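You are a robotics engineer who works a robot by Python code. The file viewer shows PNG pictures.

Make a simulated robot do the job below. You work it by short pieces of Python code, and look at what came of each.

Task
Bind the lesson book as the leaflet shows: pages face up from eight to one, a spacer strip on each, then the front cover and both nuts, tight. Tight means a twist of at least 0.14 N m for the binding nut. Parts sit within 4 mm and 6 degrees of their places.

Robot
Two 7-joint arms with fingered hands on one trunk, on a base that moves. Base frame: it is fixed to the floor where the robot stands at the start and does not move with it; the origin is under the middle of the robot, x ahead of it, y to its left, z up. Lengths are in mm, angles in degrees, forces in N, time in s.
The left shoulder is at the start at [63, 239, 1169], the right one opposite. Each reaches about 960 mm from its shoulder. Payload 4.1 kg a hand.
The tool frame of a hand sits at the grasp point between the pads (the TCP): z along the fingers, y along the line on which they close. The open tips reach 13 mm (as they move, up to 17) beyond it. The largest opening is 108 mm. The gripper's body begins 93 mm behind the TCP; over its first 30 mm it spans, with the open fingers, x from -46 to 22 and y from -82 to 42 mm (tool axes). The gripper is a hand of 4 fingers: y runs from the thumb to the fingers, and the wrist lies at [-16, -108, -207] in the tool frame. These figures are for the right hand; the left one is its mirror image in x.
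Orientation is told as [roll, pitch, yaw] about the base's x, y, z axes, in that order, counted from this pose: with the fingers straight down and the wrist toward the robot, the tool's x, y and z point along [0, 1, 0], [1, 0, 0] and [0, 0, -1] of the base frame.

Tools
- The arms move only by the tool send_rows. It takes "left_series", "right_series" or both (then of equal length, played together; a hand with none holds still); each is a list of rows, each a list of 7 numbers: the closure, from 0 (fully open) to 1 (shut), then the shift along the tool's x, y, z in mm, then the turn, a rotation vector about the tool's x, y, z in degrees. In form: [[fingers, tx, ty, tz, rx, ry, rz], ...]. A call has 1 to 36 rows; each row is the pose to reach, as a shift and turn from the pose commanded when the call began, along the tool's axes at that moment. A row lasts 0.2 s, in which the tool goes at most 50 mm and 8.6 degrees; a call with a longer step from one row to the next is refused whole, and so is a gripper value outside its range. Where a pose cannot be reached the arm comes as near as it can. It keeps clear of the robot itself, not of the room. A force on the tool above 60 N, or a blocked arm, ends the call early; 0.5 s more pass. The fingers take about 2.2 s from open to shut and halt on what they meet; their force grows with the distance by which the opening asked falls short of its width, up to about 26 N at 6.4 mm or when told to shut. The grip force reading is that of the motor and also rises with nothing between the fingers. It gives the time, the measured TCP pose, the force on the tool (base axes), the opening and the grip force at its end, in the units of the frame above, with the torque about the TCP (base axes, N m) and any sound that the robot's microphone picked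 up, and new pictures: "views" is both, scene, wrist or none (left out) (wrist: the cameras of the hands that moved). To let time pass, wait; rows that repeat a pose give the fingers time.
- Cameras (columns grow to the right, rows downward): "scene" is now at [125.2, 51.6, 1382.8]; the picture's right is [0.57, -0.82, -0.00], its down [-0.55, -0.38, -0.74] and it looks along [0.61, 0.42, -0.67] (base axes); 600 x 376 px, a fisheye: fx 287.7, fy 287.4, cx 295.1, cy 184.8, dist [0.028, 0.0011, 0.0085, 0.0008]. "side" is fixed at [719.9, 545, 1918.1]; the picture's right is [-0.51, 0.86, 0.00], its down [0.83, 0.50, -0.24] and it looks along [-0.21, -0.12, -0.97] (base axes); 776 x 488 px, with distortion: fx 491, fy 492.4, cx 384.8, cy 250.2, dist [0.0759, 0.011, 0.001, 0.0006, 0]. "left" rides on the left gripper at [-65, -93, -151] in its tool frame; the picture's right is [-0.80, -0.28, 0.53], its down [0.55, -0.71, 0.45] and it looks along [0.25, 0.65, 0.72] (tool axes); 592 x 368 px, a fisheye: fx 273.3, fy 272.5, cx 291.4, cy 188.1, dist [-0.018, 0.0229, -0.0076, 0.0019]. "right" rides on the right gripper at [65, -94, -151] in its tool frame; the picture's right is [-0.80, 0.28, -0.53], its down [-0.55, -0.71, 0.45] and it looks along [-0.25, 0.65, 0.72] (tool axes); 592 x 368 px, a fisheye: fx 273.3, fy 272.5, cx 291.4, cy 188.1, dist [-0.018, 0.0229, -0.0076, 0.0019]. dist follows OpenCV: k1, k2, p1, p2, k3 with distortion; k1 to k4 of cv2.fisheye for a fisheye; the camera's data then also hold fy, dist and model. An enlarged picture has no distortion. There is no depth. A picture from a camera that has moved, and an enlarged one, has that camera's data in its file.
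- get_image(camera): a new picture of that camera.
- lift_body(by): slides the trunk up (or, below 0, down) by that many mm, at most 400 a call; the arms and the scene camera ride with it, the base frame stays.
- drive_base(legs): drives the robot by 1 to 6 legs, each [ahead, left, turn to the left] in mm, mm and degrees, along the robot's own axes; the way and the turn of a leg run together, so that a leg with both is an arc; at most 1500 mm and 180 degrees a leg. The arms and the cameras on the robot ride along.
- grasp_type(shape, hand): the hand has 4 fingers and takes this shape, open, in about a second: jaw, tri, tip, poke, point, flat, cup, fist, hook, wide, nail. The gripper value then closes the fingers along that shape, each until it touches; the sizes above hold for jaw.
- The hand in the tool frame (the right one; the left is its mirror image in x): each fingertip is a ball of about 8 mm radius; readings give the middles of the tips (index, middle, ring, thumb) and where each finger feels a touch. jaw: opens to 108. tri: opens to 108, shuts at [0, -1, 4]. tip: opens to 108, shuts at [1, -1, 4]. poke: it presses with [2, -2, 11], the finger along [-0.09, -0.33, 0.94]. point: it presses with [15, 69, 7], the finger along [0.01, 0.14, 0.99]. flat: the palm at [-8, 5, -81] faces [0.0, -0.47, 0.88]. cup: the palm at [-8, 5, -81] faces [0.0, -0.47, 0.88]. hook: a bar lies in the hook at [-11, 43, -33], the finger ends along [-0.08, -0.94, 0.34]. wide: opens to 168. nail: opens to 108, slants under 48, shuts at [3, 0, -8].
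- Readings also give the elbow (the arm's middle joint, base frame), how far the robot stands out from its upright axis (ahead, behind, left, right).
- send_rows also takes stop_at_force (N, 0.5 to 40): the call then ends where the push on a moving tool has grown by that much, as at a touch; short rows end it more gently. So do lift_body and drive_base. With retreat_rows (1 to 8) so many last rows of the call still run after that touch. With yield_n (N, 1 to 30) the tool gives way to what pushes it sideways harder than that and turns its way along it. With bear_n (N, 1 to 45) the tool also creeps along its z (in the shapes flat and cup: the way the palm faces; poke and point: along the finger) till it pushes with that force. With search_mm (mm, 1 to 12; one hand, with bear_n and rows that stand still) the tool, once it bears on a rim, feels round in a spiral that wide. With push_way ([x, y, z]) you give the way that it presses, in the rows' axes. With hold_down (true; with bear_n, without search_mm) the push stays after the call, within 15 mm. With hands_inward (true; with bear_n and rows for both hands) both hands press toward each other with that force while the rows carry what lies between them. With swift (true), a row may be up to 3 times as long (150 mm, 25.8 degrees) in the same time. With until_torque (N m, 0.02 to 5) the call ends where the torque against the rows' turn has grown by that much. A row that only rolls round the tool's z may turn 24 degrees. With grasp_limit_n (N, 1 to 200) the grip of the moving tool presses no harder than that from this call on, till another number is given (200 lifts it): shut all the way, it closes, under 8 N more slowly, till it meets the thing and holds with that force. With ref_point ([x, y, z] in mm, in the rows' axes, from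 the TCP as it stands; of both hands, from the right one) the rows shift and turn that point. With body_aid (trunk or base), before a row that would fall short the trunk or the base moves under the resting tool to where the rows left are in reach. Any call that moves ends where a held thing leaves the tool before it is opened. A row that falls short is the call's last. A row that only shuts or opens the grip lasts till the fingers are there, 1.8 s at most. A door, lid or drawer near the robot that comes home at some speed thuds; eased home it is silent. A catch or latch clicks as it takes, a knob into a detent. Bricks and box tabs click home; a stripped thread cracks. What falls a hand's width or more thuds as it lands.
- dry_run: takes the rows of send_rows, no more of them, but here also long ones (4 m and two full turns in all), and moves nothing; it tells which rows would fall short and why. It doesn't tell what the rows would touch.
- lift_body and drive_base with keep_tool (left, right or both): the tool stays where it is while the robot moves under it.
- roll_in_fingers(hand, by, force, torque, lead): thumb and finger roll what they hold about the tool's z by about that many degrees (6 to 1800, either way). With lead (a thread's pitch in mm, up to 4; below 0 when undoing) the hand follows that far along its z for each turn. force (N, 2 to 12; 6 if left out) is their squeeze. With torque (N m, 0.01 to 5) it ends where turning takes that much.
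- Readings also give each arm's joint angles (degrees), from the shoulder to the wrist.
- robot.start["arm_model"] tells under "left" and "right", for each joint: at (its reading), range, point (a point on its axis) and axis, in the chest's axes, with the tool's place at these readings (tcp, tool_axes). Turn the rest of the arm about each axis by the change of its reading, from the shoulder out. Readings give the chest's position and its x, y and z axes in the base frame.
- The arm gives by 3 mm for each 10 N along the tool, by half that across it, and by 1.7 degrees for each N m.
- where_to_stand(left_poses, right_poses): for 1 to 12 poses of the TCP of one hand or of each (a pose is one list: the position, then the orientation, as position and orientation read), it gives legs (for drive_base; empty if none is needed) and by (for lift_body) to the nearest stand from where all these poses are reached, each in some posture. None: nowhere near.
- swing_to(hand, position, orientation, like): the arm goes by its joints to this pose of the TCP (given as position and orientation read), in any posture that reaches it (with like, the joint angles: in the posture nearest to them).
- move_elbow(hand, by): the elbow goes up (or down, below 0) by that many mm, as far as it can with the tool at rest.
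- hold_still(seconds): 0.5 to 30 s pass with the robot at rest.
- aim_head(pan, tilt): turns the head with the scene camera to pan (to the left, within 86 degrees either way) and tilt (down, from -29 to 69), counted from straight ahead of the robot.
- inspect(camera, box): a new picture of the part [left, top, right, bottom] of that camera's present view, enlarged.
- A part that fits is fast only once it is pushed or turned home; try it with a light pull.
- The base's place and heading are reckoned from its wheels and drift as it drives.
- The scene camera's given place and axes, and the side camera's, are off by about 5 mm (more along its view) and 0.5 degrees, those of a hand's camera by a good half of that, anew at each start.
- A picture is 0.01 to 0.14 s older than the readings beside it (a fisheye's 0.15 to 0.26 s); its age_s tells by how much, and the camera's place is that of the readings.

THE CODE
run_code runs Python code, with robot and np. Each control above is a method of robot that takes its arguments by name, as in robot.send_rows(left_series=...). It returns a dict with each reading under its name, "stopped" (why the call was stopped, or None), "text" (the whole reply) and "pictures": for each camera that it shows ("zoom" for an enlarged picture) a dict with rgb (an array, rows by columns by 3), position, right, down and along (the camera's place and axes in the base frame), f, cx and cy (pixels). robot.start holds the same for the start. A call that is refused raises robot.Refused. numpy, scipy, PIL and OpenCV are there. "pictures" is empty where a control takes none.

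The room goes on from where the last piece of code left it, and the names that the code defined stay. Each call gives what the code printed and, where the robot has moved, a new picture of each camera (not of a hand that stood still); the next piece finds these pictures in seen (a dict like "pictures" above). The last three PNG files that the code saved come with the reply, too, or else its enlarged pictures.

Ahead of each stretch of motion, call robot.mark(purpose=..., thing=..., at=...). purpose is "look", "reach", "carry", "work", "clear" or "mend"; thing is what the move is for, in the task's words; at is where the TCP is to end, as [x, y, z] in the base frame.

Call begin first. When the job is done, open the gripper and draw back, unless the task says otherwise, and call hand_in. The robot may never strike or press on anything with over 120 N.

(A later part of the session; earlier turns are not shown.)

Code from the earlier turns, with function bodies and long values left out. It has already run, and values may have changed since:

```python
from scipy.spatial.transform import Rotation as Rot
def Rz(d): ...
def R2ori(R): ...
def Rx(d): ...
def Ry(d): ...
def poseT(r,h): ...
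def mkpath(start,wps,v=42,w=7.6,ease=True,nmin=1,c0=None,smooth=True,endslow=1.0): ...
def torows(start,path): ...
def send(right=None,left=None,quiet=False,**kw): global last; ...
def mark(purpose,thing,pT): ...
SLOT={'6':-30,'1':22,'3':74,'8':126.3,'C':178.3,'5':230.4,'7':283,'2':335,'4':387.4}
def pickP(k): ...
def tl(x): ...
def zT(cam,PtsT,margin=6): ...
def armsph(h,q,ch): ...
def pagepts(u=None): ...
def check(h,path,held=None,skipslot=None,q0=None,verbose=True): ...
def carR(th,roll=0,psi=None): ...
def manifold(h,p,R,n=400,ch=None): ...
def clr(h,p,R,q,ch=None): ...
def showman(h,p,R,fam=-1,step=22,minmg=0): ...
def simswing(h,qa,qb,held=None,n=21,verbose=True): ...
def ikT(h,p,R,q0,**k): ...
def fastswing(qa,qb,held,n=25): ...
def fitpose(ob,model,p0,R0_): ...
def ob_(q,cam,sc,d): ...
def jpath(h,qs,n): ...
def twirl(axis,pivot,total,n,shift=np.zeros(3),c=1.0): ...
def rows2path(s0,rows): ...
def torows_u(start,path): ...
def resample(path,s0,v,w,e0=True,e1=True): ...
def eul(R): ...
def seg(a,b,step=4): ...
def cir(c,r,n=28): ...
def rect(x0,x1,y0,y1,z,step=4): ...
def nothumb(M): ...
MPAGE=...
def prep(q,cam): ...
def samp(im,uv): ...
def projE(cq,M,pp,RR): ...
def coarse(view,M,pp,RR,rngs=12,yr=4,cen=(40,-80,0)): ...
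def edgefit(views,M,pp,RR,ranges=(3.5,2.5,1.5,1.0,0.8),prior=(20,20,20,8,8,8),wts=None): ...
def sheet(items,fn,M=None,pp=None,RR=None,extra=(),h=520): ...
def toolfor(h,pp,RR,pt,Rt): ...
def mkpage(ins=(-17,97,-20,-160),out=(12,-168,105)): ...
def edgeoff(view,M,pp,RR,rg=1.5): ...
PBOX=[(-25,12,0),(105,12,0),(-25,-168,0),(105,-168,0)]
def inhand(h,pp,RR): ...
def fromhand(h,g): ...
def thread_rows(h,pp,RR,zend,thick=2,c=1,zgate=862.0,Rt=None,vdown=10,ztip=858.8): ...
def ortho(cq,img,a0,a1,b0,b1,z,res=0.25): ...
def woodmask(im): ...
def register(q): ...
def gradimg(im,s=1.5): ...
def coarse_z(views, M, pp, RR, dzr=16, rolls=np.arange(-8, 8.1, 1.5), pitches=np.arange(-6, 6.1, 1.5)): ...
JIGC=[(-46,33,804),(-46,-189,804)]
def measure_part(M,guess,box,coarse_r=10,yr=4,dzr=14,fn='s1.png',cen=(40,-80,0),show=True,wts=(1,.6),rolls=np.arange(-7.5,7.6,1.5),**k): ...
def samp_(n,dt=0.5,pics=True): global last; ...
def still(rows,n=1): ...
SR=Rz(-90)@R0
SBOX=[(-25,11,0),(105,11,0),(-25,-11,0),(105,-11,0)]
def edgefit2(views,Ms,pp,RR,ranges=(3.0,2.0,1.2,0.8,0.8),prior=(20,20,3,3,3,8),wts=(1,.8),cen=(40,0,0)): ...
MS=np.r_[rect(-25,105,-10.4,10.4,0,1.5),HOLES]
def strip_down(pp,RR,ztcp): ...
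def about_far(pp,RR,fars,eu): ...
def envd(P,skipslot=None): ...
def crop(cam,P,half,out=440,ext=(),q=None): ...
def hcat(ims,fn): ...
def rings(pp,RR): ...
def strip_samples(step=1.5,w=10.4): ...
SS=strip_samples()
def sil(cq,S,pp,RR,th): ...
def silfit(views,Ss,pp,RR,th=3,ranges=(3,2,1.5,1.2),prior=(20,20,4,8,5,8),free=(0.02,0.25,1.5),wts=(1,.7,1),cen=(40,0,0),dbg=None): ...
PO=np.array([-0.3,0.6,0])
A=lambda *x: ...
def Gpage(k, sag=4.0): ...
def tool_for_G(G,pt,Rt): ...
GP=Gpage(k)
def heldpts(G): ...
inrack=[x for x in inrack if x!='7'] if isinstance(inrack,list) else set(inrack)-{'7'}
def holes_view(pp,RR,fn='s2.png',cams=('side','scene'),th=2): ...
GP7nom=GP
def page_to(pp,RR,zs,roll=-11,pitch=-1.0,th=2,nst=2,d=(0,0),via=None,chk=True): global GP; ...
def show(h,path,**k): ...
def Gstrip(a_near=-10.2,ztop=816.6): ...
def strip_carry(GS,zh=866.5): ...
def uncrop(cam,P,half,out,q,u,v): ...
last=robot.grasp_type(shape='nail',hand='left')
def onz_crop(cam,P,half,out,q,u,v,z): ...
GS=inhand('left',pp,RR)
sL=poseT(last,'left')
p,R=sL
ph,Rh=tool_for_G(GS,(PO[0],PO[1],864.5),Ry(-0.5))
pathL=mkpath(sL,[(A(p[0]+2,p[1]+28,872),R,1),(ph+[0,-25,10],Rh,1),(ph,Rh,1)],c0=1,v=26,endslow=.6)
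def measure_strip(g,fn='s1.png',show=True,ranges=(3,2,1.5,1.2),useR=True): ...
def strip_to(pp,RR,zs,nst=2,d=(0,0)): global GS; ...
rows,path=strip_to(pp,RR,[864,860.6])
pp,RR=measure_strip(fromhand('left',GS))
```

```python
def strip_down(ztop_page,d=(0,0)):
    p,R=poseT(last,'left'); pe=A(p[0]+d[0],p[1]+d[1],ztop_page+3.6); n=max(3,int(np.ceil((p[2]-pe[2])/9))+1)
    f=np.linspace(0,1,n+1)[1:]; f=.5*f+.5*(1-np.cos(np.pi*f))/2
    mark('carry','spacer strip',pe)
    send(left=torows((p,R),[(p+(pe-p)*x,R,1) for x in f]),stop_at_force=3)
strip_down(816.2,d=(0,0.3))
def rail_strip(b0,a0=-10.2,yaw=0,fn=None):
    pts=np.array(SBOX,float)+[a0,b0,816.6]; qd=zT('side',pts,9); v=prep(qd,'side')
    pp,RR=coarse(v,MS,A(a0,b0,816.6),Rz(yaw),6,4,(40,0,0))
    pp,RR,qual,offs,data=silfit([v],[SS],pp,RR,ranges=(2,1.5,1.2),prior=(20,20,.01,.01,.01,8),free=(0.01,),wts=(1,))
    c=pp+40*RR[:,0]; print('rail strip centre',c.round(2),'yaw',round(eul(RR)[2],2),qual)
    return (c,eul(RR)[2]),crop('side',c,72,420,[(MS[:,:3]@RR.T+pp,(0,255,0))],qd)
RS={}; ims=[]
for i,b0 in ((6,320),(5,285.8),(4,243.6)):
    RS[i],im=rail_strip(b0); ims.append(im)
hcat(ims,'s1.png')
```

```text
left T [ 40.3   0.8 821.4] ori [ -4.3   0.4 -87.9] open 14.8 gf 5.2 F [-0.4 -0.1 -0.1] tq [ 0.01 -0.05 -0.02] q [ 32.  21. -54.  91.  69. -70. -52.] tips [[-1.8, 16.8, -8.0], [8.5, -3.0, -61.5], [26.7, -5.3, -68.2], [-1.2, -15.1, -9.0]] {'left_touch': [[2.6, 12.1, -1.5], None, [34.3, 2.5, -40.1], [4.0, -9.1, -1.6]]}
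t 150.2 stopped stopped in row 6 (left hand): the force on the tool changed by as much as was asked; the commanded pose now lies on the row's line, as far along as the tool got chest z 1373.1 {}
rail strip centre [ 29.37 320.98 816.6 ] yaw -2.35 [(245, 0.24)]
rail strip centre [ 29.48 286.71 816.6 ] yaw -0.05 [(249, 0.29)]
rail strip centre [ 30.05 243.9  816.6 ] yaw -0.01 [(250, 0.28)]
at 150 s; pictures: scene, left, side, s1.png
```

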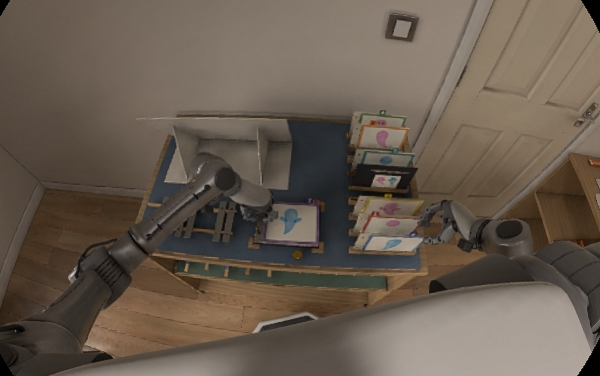

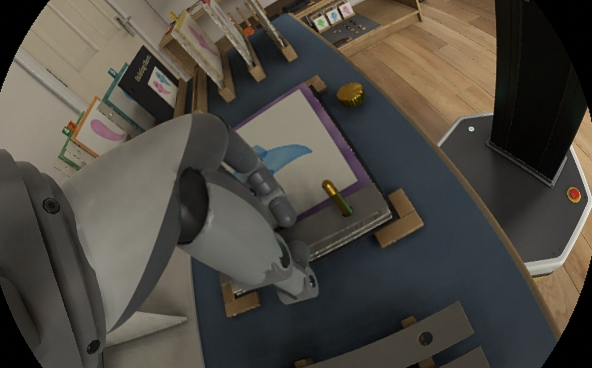

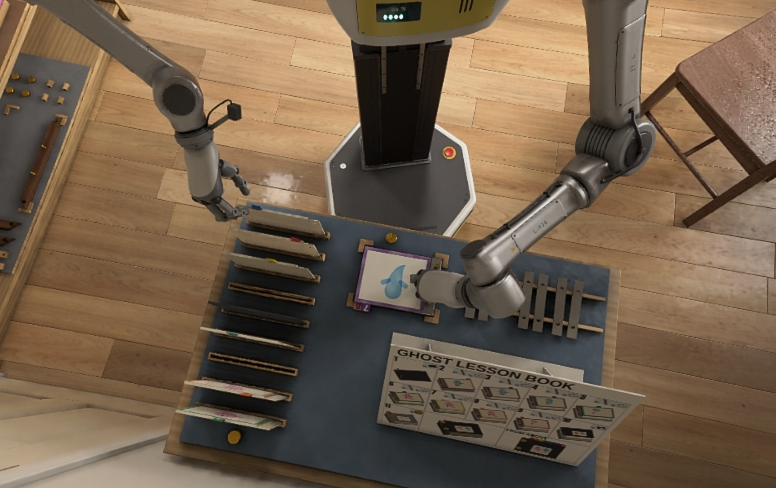

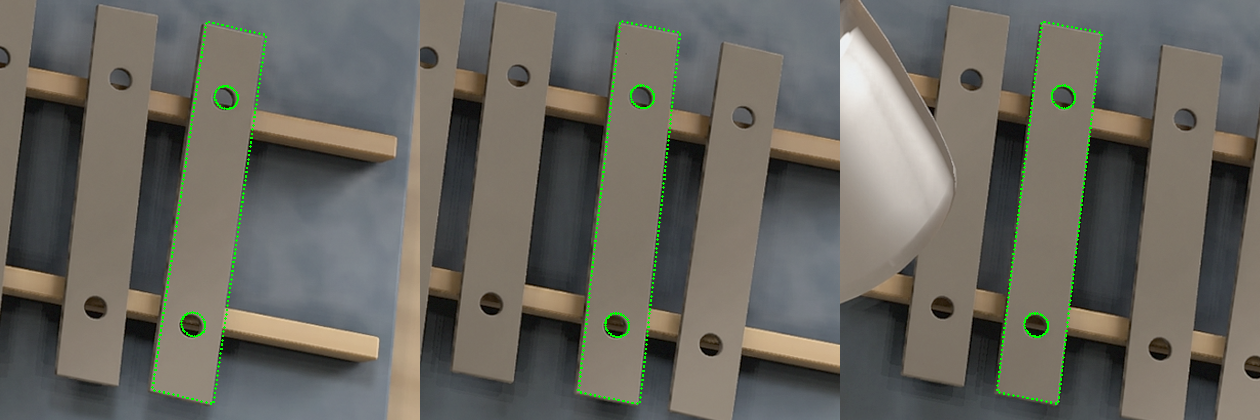

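```python
def left_release():
    p,R=poseT(last,'left'); mark('clear','spacer strip',p+[-2,0,3])
    return [(p,R,.76),(p+[-1,0,1],R,.74),(p+[-2,0,4],R,.74)]
def left_to_strip(start,c,yaw,zh=826,db=2.0,da=-3.0):
    p,R=start; Rn=Rz(yaw)@SR; tgt=A(c[0]+da,c[1]+db,zh)
    zc=max(868,p[2]+14)
    return mkpath(start,[(A(36,p[1]+4,zc-6),R,.75),(A(33,p[1]+45,zc+4),SR,.78),(tgt+[0,-min(40,.25*tgt[1]),24],Rn,.8),(tgt,Rn,.8)],c0=.74,v=40,endslow=.7)
sL=poseT(last,'left'); rel=left_release(); pathL=rel+left_to_strip(rel[-1][:2],*RS[6])
show('left',pathL)
k='6'; q=zT('side',[(SLOT[k]-40,-250,931),(SLOT[k]+40,-460,931)],10)
top=np.array([(SLOT[k],b,931.4) for b in np.linspace(-263,-443,25)])
hcat([crop('side',(SLOT[k],-360,931),110,700,[(top,(0,255,0))],q),crop('right',(SLOT[k],-400,931),70,700,[(top,(0,255,0))],zT('right',[(SLOT[k],-330,931),(SLOT[k],-460,931),(SLOT[k],-400,980),(SLOT[k],-400,880)],10))],'s1.png')
```

```text
0 [ 40  1 821] [ 33 22 -55 90 70 -70 -52] hand -7 ('stack2', 1) held 99 
1 [ 39  1 822] [ 34 22 -55 90 71 -69 -52] hand -6 ('stack2', 1) held 99 
2 [ 38  1 825] [ 34 23 -56 91 71 -69 -51] hand -3 ('stack2', 1) held 99 
3 [ 37  2 845] [ 35 24 -56 94 72 -69 -48] hand 12 ('posts', 0) held 99 
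4 [ 35 19 869] [ 35 28 -55 99 73 -70 -48] hand 13 ('posts', 0) held 99 
5 [ 32 58 872] [ 35 33 -54 101 76 -69 -53] hand 41 ('posts', 3) held 99 
6 [ 31 98 871] [ 35 37 -53 100 81 -69 -59] hand 57 ('table', 0) held 99 
7 [ 29 137 869] [ 35 40 -52 97 85 -69 -64] hand 55 ('table', 0) held 99 
8 [ 28 177 866] [ 35 42 -51 94 89 -70 -70] hand 52 ('table', 0) held 99 
9 [ 27 216 861] [ 36 44 -50 90 92 -71 -76] hand 47 ('table', 0) held 99 
10 [ 27 255 855] [ 36 45 -49 84 95 -73 -82] hand 41 ('table', 0) held 99 
11 [ 26 293 846] [ 37 45 -49 78 97 -75 -89] hand 32 ('table', 0) held 99 
12 [ 26 314 833] [ 38 44 -48 72 98 -76 -94] hand 19 ('table', 0) held 99 
13 [ 26 323 826] [ 38 44 -48 69 99 -76 -96] hand 12 ('table', 0) held 99
at 150 s; pictures: s1.png
```

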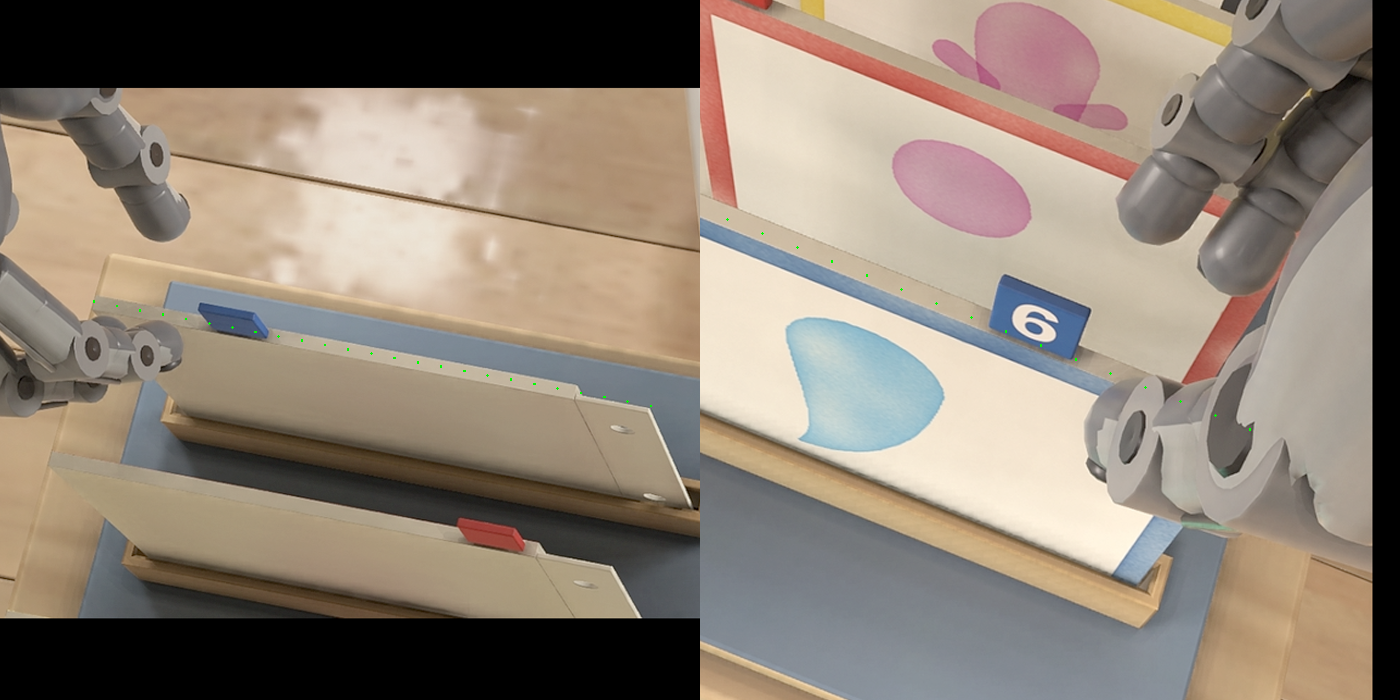

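```python
def right_pick_path(k,n):
    sR=poseT(last,'right'); P=pickP(k)+[0.3,0,-0.5]
    path=mkpath(sR,[(P,carR(0),.78)],c0=.76,v=12); path+=[path[-1]]
    return sR,path+[(P,carR(0),1)]*max(3,n-len(path))
sR,pathR=right_pick_path(k,len(pathL)-3)
send(left=torows(sL,rel),quiet=True)
sL=poseT(last,'left'); pathL=left_to_strip(sL,*RS[6])
mark('reach','page 6',pickP(k))
send(left=torows(sL,pathL),right=torows(sR,pathR))
def book_view(z,fn='s1.png'):
    ex=[(MS[:,:3]+PO+[0,0,z],(0,255,0))]; bx=[(a,b,z) for a in (-35,125) for b in (25,-175)]
    hcat([crop('side',(40,-70,z),105,560,ex,zT('side',bx,4)),crop('scene',(40,-70,z),105,560,ex,zT('scene',bx,4))],fn)
book_view(816.2)
```

```text
left T [ 22.4 322.3 826.6] ori [ -0.1  -0.5 -91.8] open 21.5 gf 0.1 F [0.1 0.1 0.3] tq [-0.01  0.    0.05] q [ 34.  42. -40.  71.  92. -80. -94.] tips [[-1.8, 18.7, -6.8], [8.3, -3.6, -50.9], [27.1, -7.6, -59.9], [0.2, -20.4, -9.2]] {}
right T [ -28.  -417.4  917.3] ori [19.1  0.3 -0.1] open 1.6 gf 14.4 F [0.4 0.6 0.6] tq [ 0.    0.01 -0.01] q [-38.  79. -34. 128. -35. -33. 127.] tips [[10.5, 6.0, 4.3], [-9.8, 6.8, 4.0], [-27.5, -6.5, -61.6], [0.4, -9.8, 3.6]] {'right_touch': [[10.0, 0.9, 4.7], [-9.9, 0.9, 2.9], None, [1.6, -4.0, 3.8]]}
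t 154.9 stopped None chest z 1373.5 {}
at 155 s; pictures: scene, right, left, side, s1.png
```

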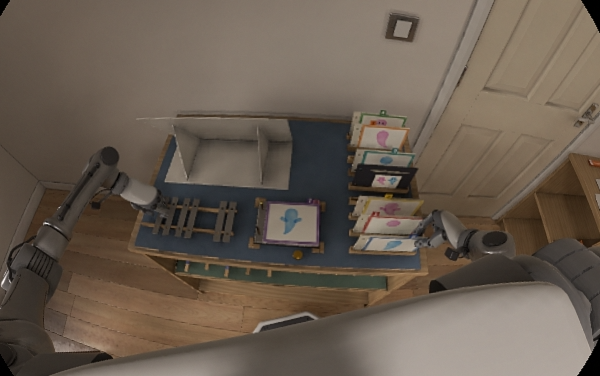

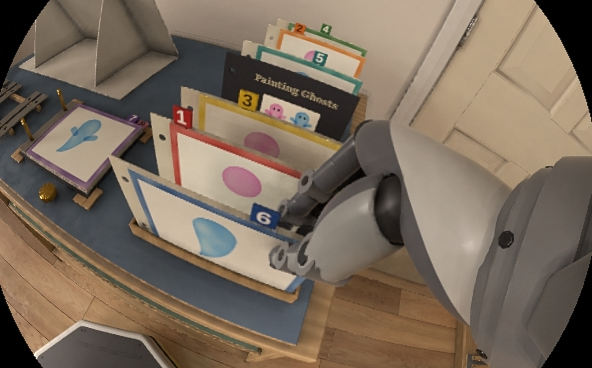

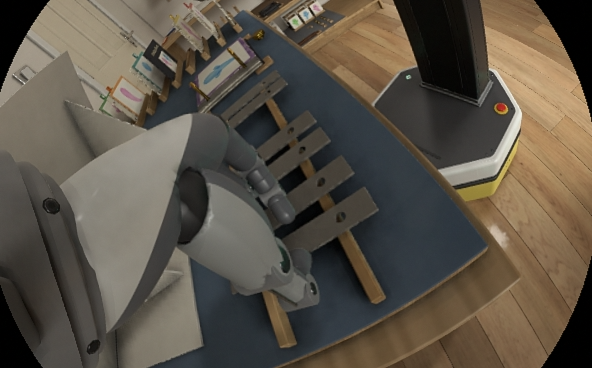

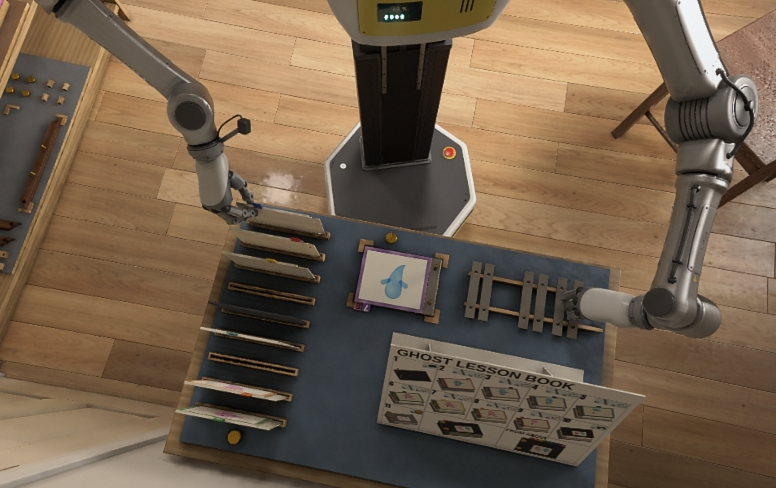

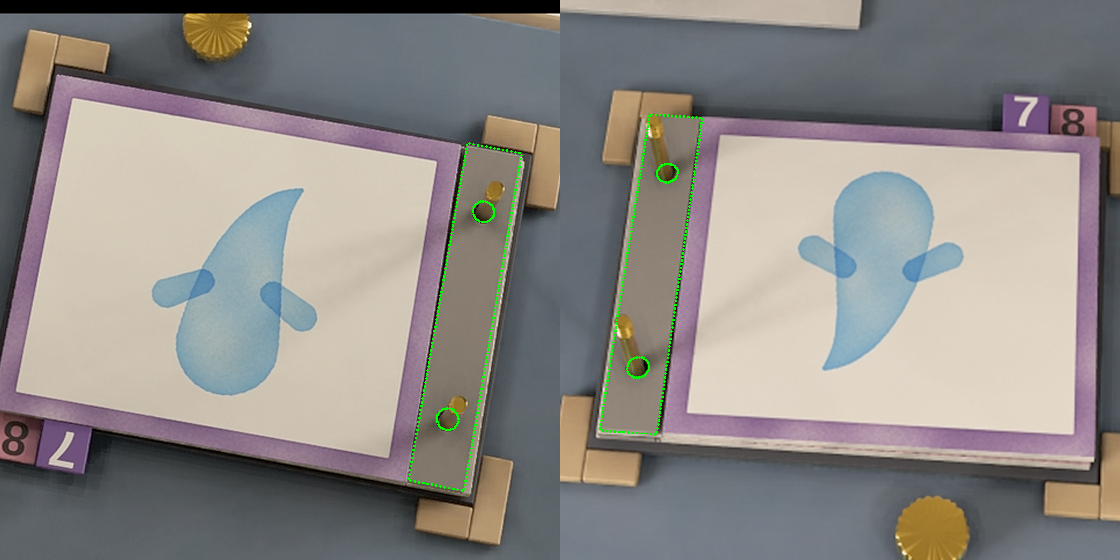

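```python
def spine_view(z,fn='s1.png',cams=('scene','side','left','right')):
    ims=[]
    for c in cams:
        for a in ((-15,95) if c in('scene','side') else (40,)):
            h=22 if c in('scene','side') else 70
            try: ims.append(crop(c,(a,0,z-3),h,(340 if h==22 else 680),[],zT(c,[(a+da,db,z) for da in(-h,h) for db in (-22,22)],3)))
            except Exception as e: print(c,e)
    hcat([i for i in ims if i.width==340],fn); 
    if any(i.width>340 for i in ims): hcat([i for i in ims if i.width>340],'s2.png')
spine_view(816.2)
```

```text
at 155 s; pictures: s1.png, s2.png
```

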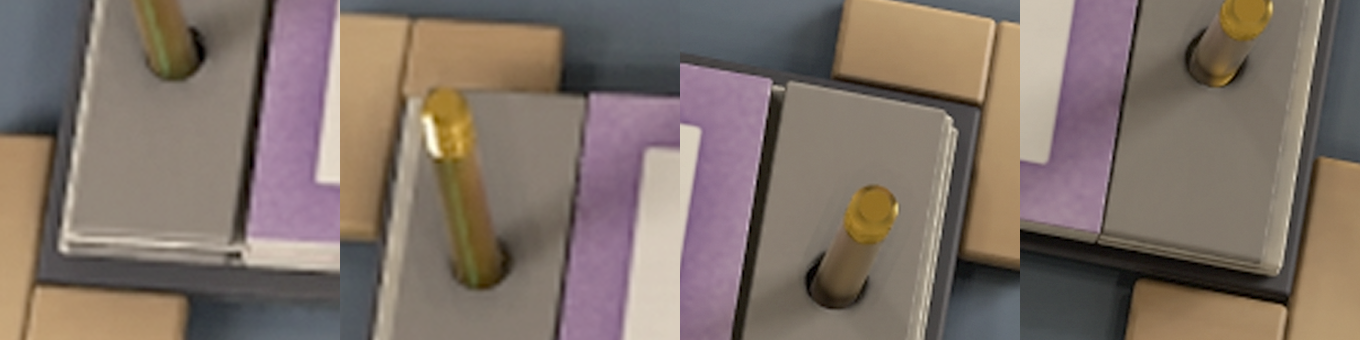

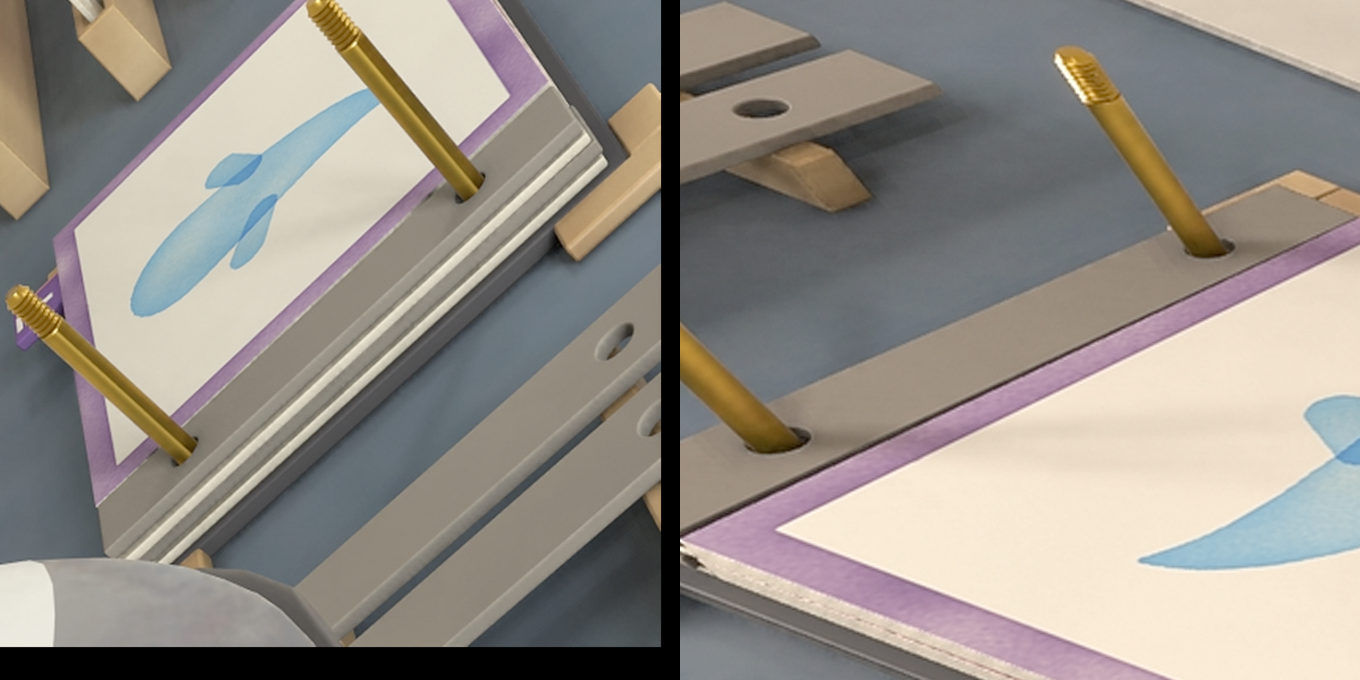

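```python
GPm7=GP; DR=GPm7[1]@GP7nom[1].T; Dp=GPm7[0]-DR@GP7nom[0]; print(np.degrees(Rot.from_matrix(DR).as_rotvec()).round(1),Dp.round(1))
def Gexp(k):
    g=Gpage(k); return DR@g[0]+Dp,DR@g[1]
GPnom=Gpage(k); GP=Gexp(k); RTP=Ry(-1)@Rx(-13)
ph,Rh=tool_for_G(GP,(PO[0],PO[1],873),RTP); print(ph.round(1),R2ori(Rh).round(1))
sR=poseT(last,'right'); p,R=sR
wps=[(p+[0,0,36],R,1),(p+[0,-8,62],carR(12),1),(A(10,-410,1005),carR(42,0),1),(A(55,-335,1022),carR(70,2),1),(A(85,-205,995),carR(86,4),1),(ph+[0,-4,30],Rh,1),(ph,Rh,1)]
path=mkpath(sR,wps,c0=1,v=40,w=7)
inrack=[x for x in inrack if x!=k]
show('right',path,held=heldpts(GP),skipslot=None)
rows=torows(sR,path); print(robot.dry_run(right_series=rows)['text'][:500])
```

```text
[-2.8  1.4  7.6] [ 0.2  2.1 -1.6]
[  88.3 -138.3  907.6] [-56.7  84.9 -78.5]
0 [ -28 -417 937] [-39 81 -32 131 -33 -34 126] hand 21 ('pg1', 4) held -1 slot6
1 [ -28 -420 966] [-43 88 -28 135 -28 -34 129] hand 41 ('pg1', 4) held 23 slot6
2 [ -28 -425 977] [-43 97 -27 137 -19 -31 130] hand 47 ('pg1', 4) held 30 pg1
3 [ -26 -425 985] [-38 104 -30 138 -9 -27 130] hand 52 ('pg1', 4) held 33 tab1
4 [ -19 -423 992] [-25 107 -38 140 14 -25 115] hand 53 ('pg1', 4) held 32 tab1
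5 [ -9 -419 997] [-12 105 -41 141 45 -30 94] hand 53 ('pg1', 1) held 30 tab1
6 [  3 -414 1002] [ -2 102 -41 139 69 -39 79] hand 54 ('pg1', 1) held 27 tab1
7 [ 14 -407 1007] [ 6 98 -40 135 84 -50 71] hand 57 ('pg1', 1) held 27 tab1
8 [ 24 -395 1012] [ 12 92 -40 130 93 -60 69] hand 61 ('pg3', 6) held 30 tab1
9 [ 35 -378 1017] [ 19 86 -41 124 99 -71 69] hand 57 ('tab3', 3) held 35 tab1
10 [ 47 -355 1021] [ 25 80 -43 118 104 -79 70] hand 49 ('tab3', 6) held 42 tab1
11 [ 59 -324 1022] [ 32 74 -47 111 108 -86 73] hand 43 ('tab3', 6) held 49 tab1
12 [ 70 -287 1017] [ 37 67 -51 104 111 -89 75] hand 46 ('tab3', 6) held 55 tab1
13 [ 78 -249 1008] [ 42 61 -55 98 114 -91 76] hand 48 ('pg3', 6) held 58 tab1
14 [ 84 -211 997] [ 45 55 -58 92 115 -92 78] hand 36 ('pgC', 10) held 67 pg1
15 [ 87 -177 979] [ 47 50 -60 87 115 -91 79] hand 33 ('pgC', 15) held 69 strut
16 [ 88 -149 951] [ 48 45 -62 81 115 -89 78] hand 35 ('pgC', 15) held 52 posts
17 [ 88 -140 923] [ 47 41 -64 75 113 -88 76] hand 37 ('pgC', 16) held 26 posts
18 [ 88 -138 908] [ 47 40 -65 72 113 -88 74] hand 33 ('pg5', 17) held 13 posts

every row is in reach
right fingertips at the last pose, as now bent (base frame): [[594.0, 437.0, 900.0], [593.0, 417.0, 901.0], [657.0, 399.0, 919.0], [593.0, 429.0, 917.0]]
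at 155 s; pictures: scene, side
```

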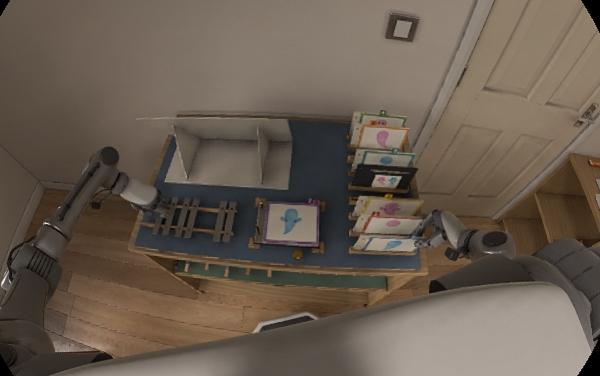

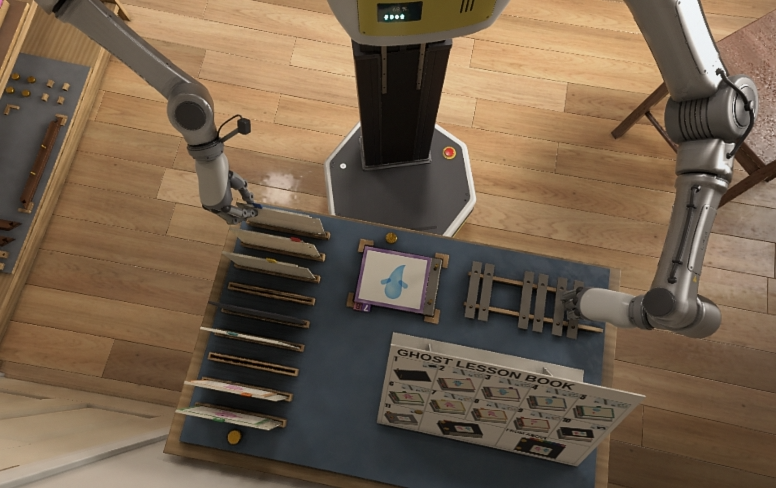

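```python
mark('carry','page 6',ph)
send(right=still(rows,2))
g=fromhand('right',GP); print('guess',g[0].round(1),eul(g[1]).round(1))
pp,RR=measure_part(MPAGE,g,PBOX,10,4,dzr=16)
holes_view(pp,RR,cams=('side','scene'))
```

```text
right T [  86.4 -138.   906.1] ori [-55.1  84.7 -77. ] open 0.1 gf 15.2 F [-0.6  0.5  0.2] tq [-0.04 -0.03 -0.01] q [ 42.  39. -56.  76. 106. -92.  77.] tips [[10.3, 5.6, 4.9], [-8.8, 5.9, 3.9], [-28.5, -5.6, -70.6], [1.1, -9.4, 2.9]] {'right_touch': [[9.6, 1.9, 5.0], [-8.8, 0.1, 3.9], None, [0.9, -3.4, 2.3]]}
t 160.4 stopped None chest z 1372.9 {}
guess [ -1.8   1.  870.8] [-13.2  -1.2  -0.1]
part [ -2.58   3.07 887.63] [-6.24 -2.63 -0.35] far hole [ 77.33   2.59 891.31] (0.12, 0.94) reg [[0.08, 0.81], [0.54, 0.53]]
at 160 s; pictures: scene, right, side, s1.png, s2.png
```

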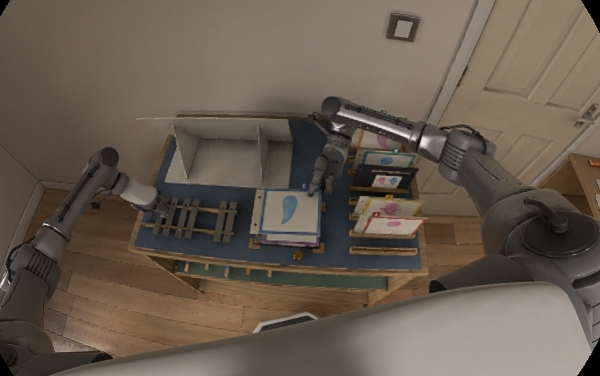

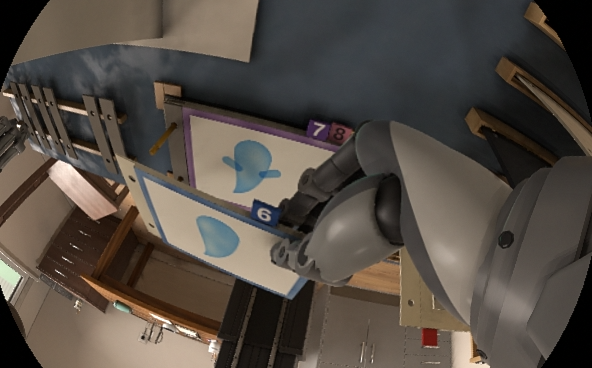

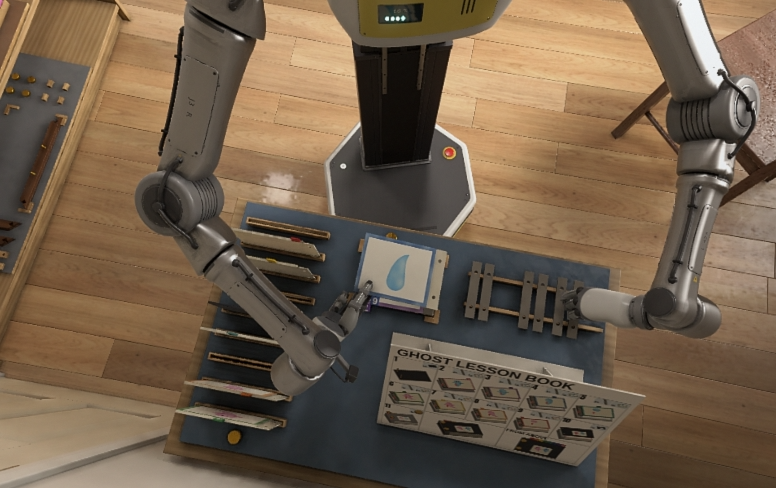

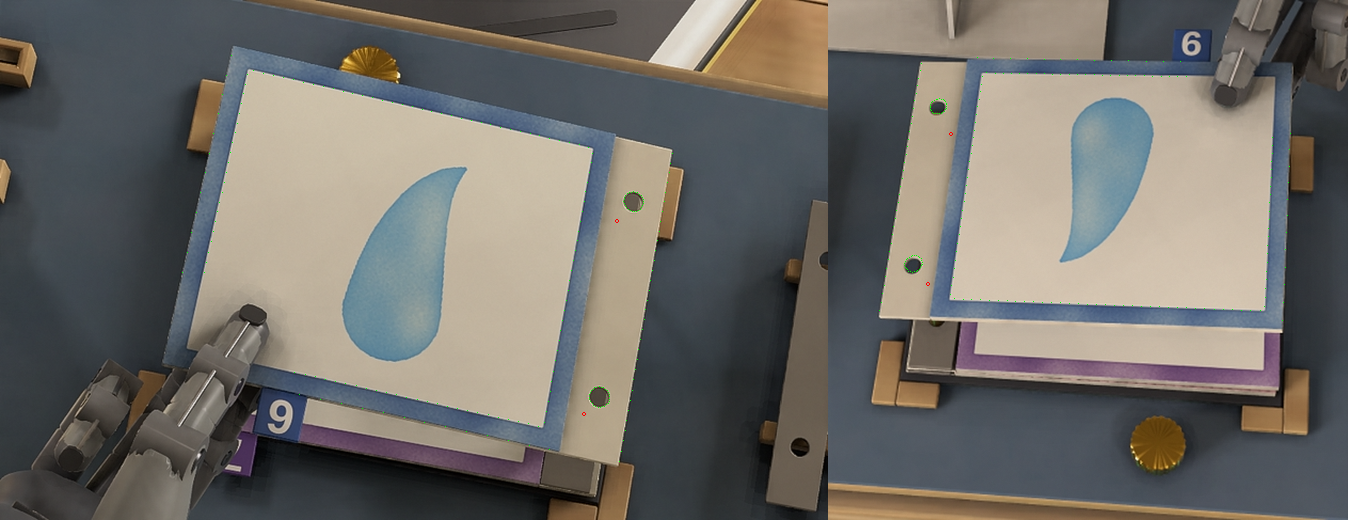

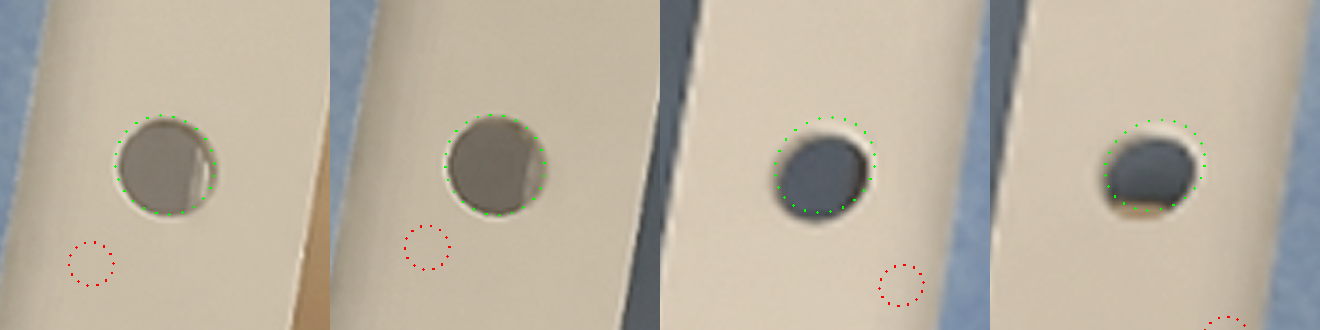

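```python
rows,path=page_to(pp,RR,[880,870,864.5],roll=[-8,-10,-11])
mark('carry','page 6',path[-1][0])
send(right=rows)
pp,RR=measure_part(MPAGE,fromhand('right',GP),PBOX,4,2,dzr=6,rolls=np.arange(-3,3.1,.75))
holes_view(pp,RR,cams=('side','right'))
```

```text
0 [  90. -139.  900.] [ 44.  37. -58.  70. 108. -94.  76.] err 0.0 hand 29 ('pg5', 17) held 99 
1 [  90. -139.  895.] [ 45.  37. -61.  70. 108. -93.  76.] err 0.0 hand 30 ('pg5', 17) held 99 
2 [  90. -138.  892.] [ 46.  37. -62.  69. 109. -92.  77.] err 0.0 hand 30 ('leaf', 19) held 99 
right T [  90.3 -136.7  893.7] ori [-70.3  80.2 -91.9] open 0.3 gf 14.9 F [-0.1  0.8  0.3] tq [-0.03 -0.05  0.01] q [ 44.  36. -57.  70. 105. -95.  78.] tips [[9.5, 6.2, 3.8], [-8.8, 5.9, 3.9], [-28.5, -5.6, -70.6], [1.1, -9.4, 2.9]] {'right_touch': [[9.8, 1.7, 4.6], [-9.0, 1.6, 3.9], None, [0.5, -3.7, 2.3]]}
t 161.9 stopped None chest z 1372.9 {}
part [  3.67   2.56 864.86] [-10.26  -2.39  -1.12] far hole [ 83.58   0.99 868.2 ] (0.12, 0.93) reg [[0.01, 0.79], [0.47, 0.52]]
at 162 s; pictures: scene, right, side, s1.png, s2.png
```

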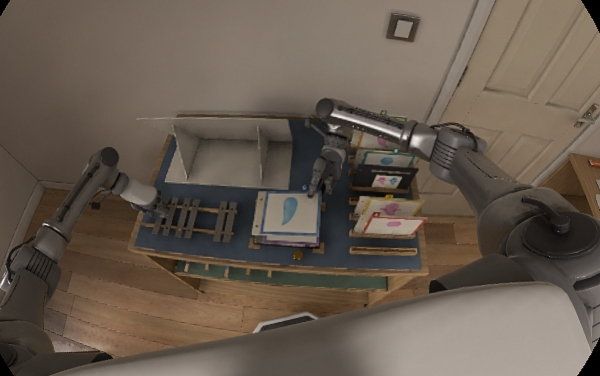

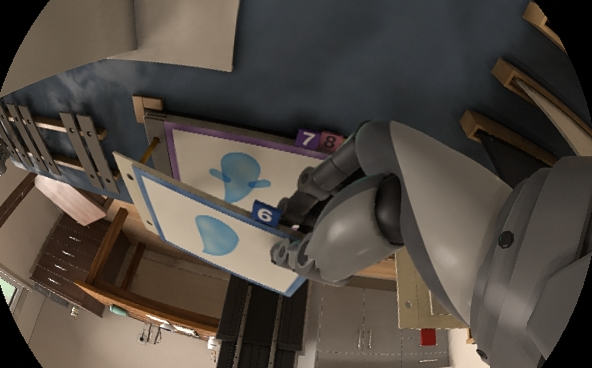

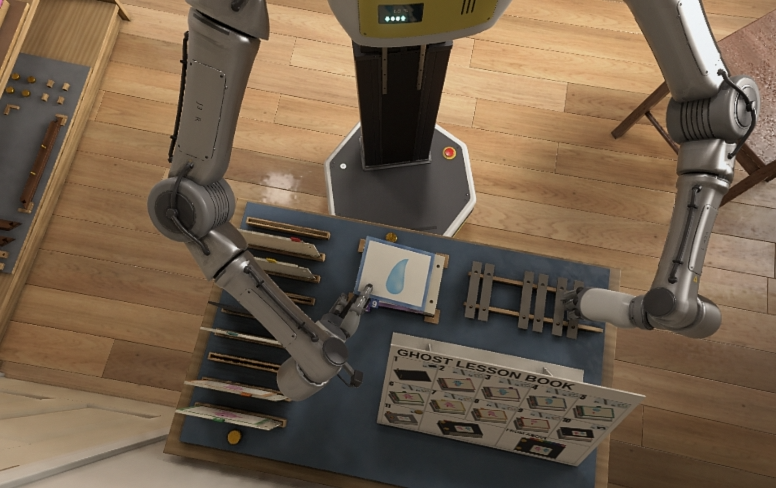

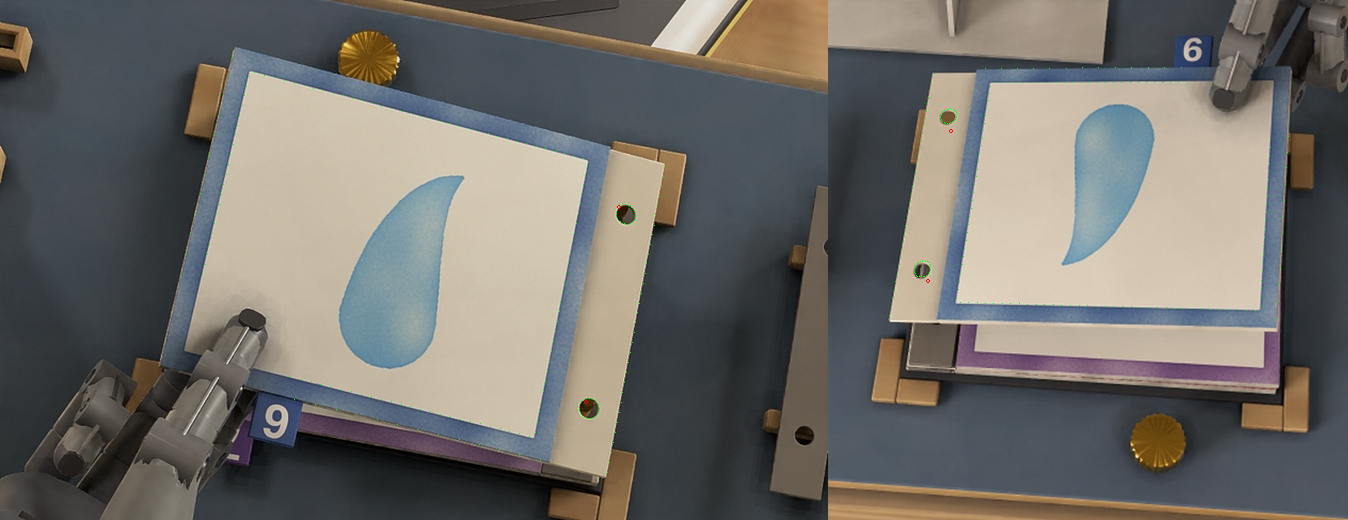

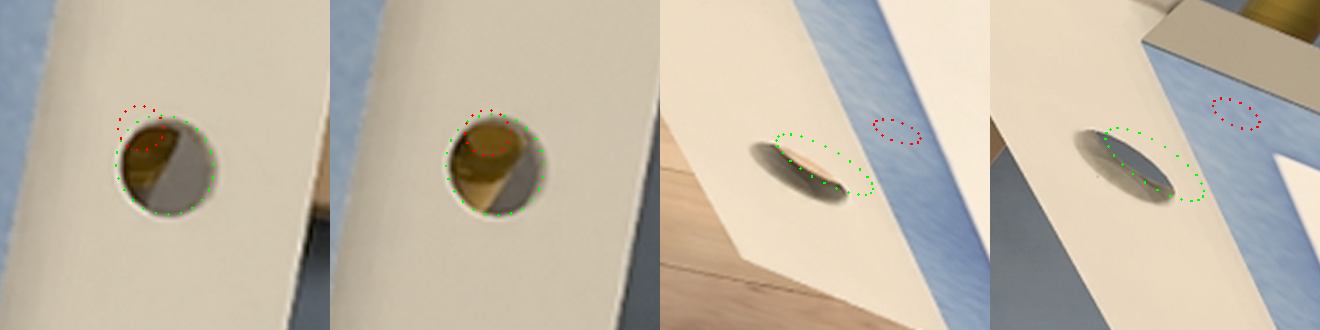

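```python
rows,path=page_to(pp,RR,[863.3],roll=-10.5,chk=False)
print(np.round(rows[0],1))
mark('carry','page 6',path[-1][0])
send(right=rows)
pp,RR=measure_part(MPAGE,fromhand('right',GP),PBOX,4,2,dzr=6,rolls=np.arange(-3,3.1,.75),show=False)
holes_view(pp,RR,cams=('side','right'))
```

```text
[ 1.   0.3  3.1  0.8  1.  -1.3  0.7]
right T [  89.1 -136.   891.9] ori [-79.   80.  -99.3] open 1.1 gf 16.0 F [-0.2  0.2  0.3] tq [-0.03 -0.03  0.  ] q [ 44.  35. -58.  67. 106. -97.  76.] tips [[9.5, 6.2, 3.8], [-8.8, 5.9, 3.9], [-28.5, -5.6, -70.6], [1.5, -9.0, 2.2]] {'right_touch': [[10.2, 2.4, 3.5], [-8.8, 1.8, 3.2], None, [1.6, -2.9, 2.0]]}
t 163.0 stopped None chest z 1372.8 {}
part [  0.55   1.66 864.42] [-10.24  -0.45  -0.28] far hole [ 80.55   1.27 865.05] (0.12, 0.93) reg [[0.05, 0.79], [0.54, 0.54]]
at 163 s; pictures: scene, right, side, s2.png
```

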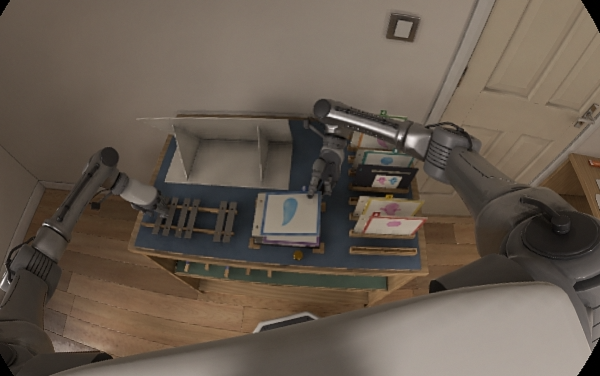

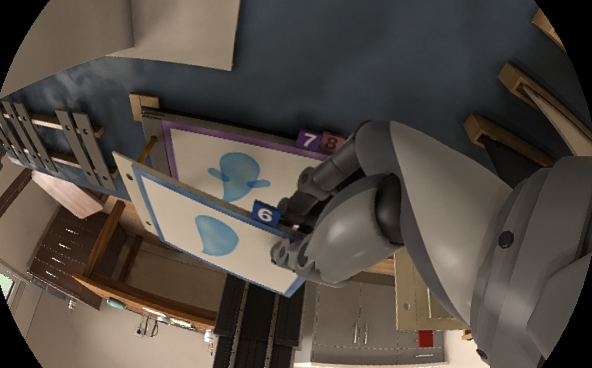

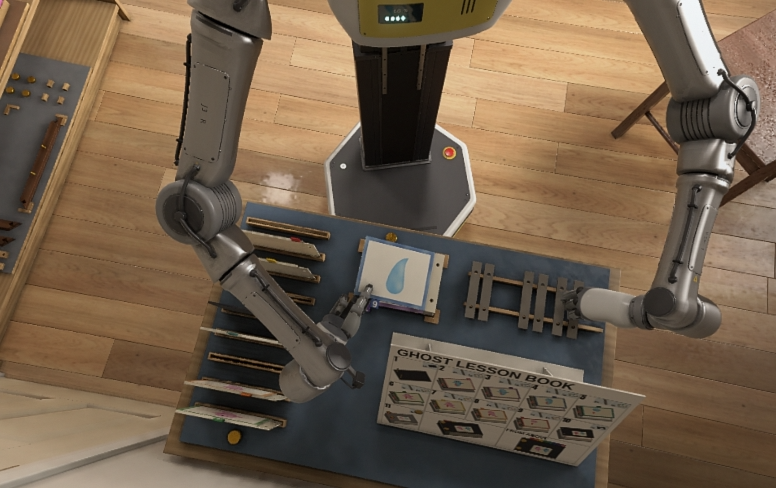

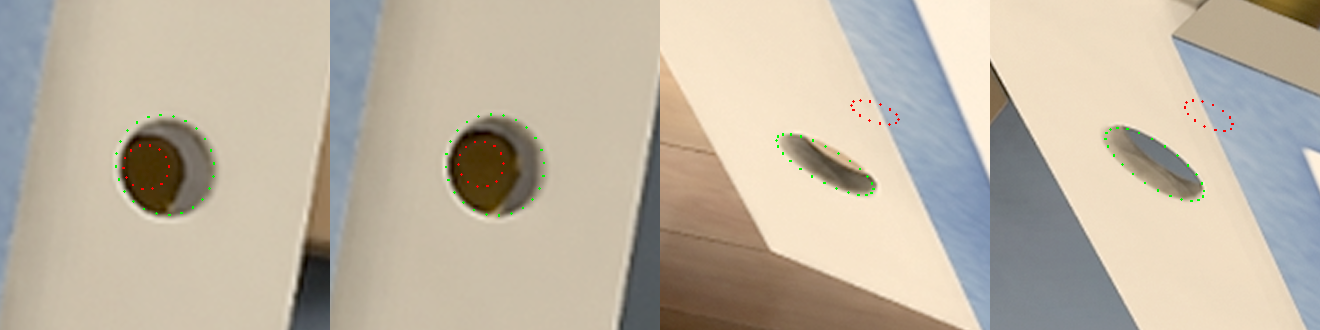

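```python
rows,path=page_to(pp,RR,[862.5,857],roll=-10.5,pitch=-.6,chk=False)
print(np.round(rows[:2],1))
mark('carry','page 6',path[-1][0])
send(right=rows)
pp,RR=measure_part(MPAGE,fromhand('right',GP),PBOX,4,2,dzr=6,rolls=np.arange(-3,3.1,.75),show=False)
holes_view(pp,RR,cams=('side','right'))
for z,ro in [(845,-11),(835,-12),(826,-12),(826,-14)]:
    print(z,ro,end=' '); page_to(pp,RR,[z],roll=ro,pitch=-1)
```

```text
[[ 1.  -0.2  1.1  0.2 -0.3 -0.2  0.2]
 [ 1.   0.7  6.5  0.4 -0.3 -0.2  0.2]]
right T [  88.5 -136.9  883.2] ori [-79.   79.8 -98.8] open 1.1 gf 15.4 F [-0.5  0.7 -0.4] tq [-0.03 -0.03 -0.02] q [ 44.  34. -58.  65. 105. -97.  75.] tips [[9.5, 6.2, 3.8], [-8.8, 5.9, 3.9], [-28.5, -5.6, -70.6], [1.5, -9.0, 2.2]] {'right_touch': [[9.9, 2.3, 4.3], [-9.4, 1.7, 2.9], None, [1.0, -2.8, 2.0]]}
t 164.3 stopped None chest z 1372.8 {}
part [ -1.01   0.09 857.54] [-10.33  -0.74   0.15] far hole [ 78.99   0.3  858.57] (0.12, 0.97) reg [[0.07, 0.8], [0.53, 0.56]]
845 -11 0 [  89. -136.  873.] [ 45.  32. -61.  62. 106. -95.  74.] err 0.0 hand 19 ('stack2', 6) held 99 
835 -12 0 [  89. -136.  865.] [ 46.  31. -61.  60. 105. -96.  73.] err 0.0 hand 12 ('stack2', 6) held 99 
826 -12 0 [  89. -136.  856.] [ 45.  30. -61.  58. 104. -95.  72.] err 0.0 hand 5 ('stack2', 6) held 99 
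826 -14 0 [  89. -135.  861.] [ 46.  31. -62.  59. 105. -96.  75.] err 0.0 hand 9 ('stack2', 6) held 99
at 164 s; pictures: scene, right, side, s2.png
```

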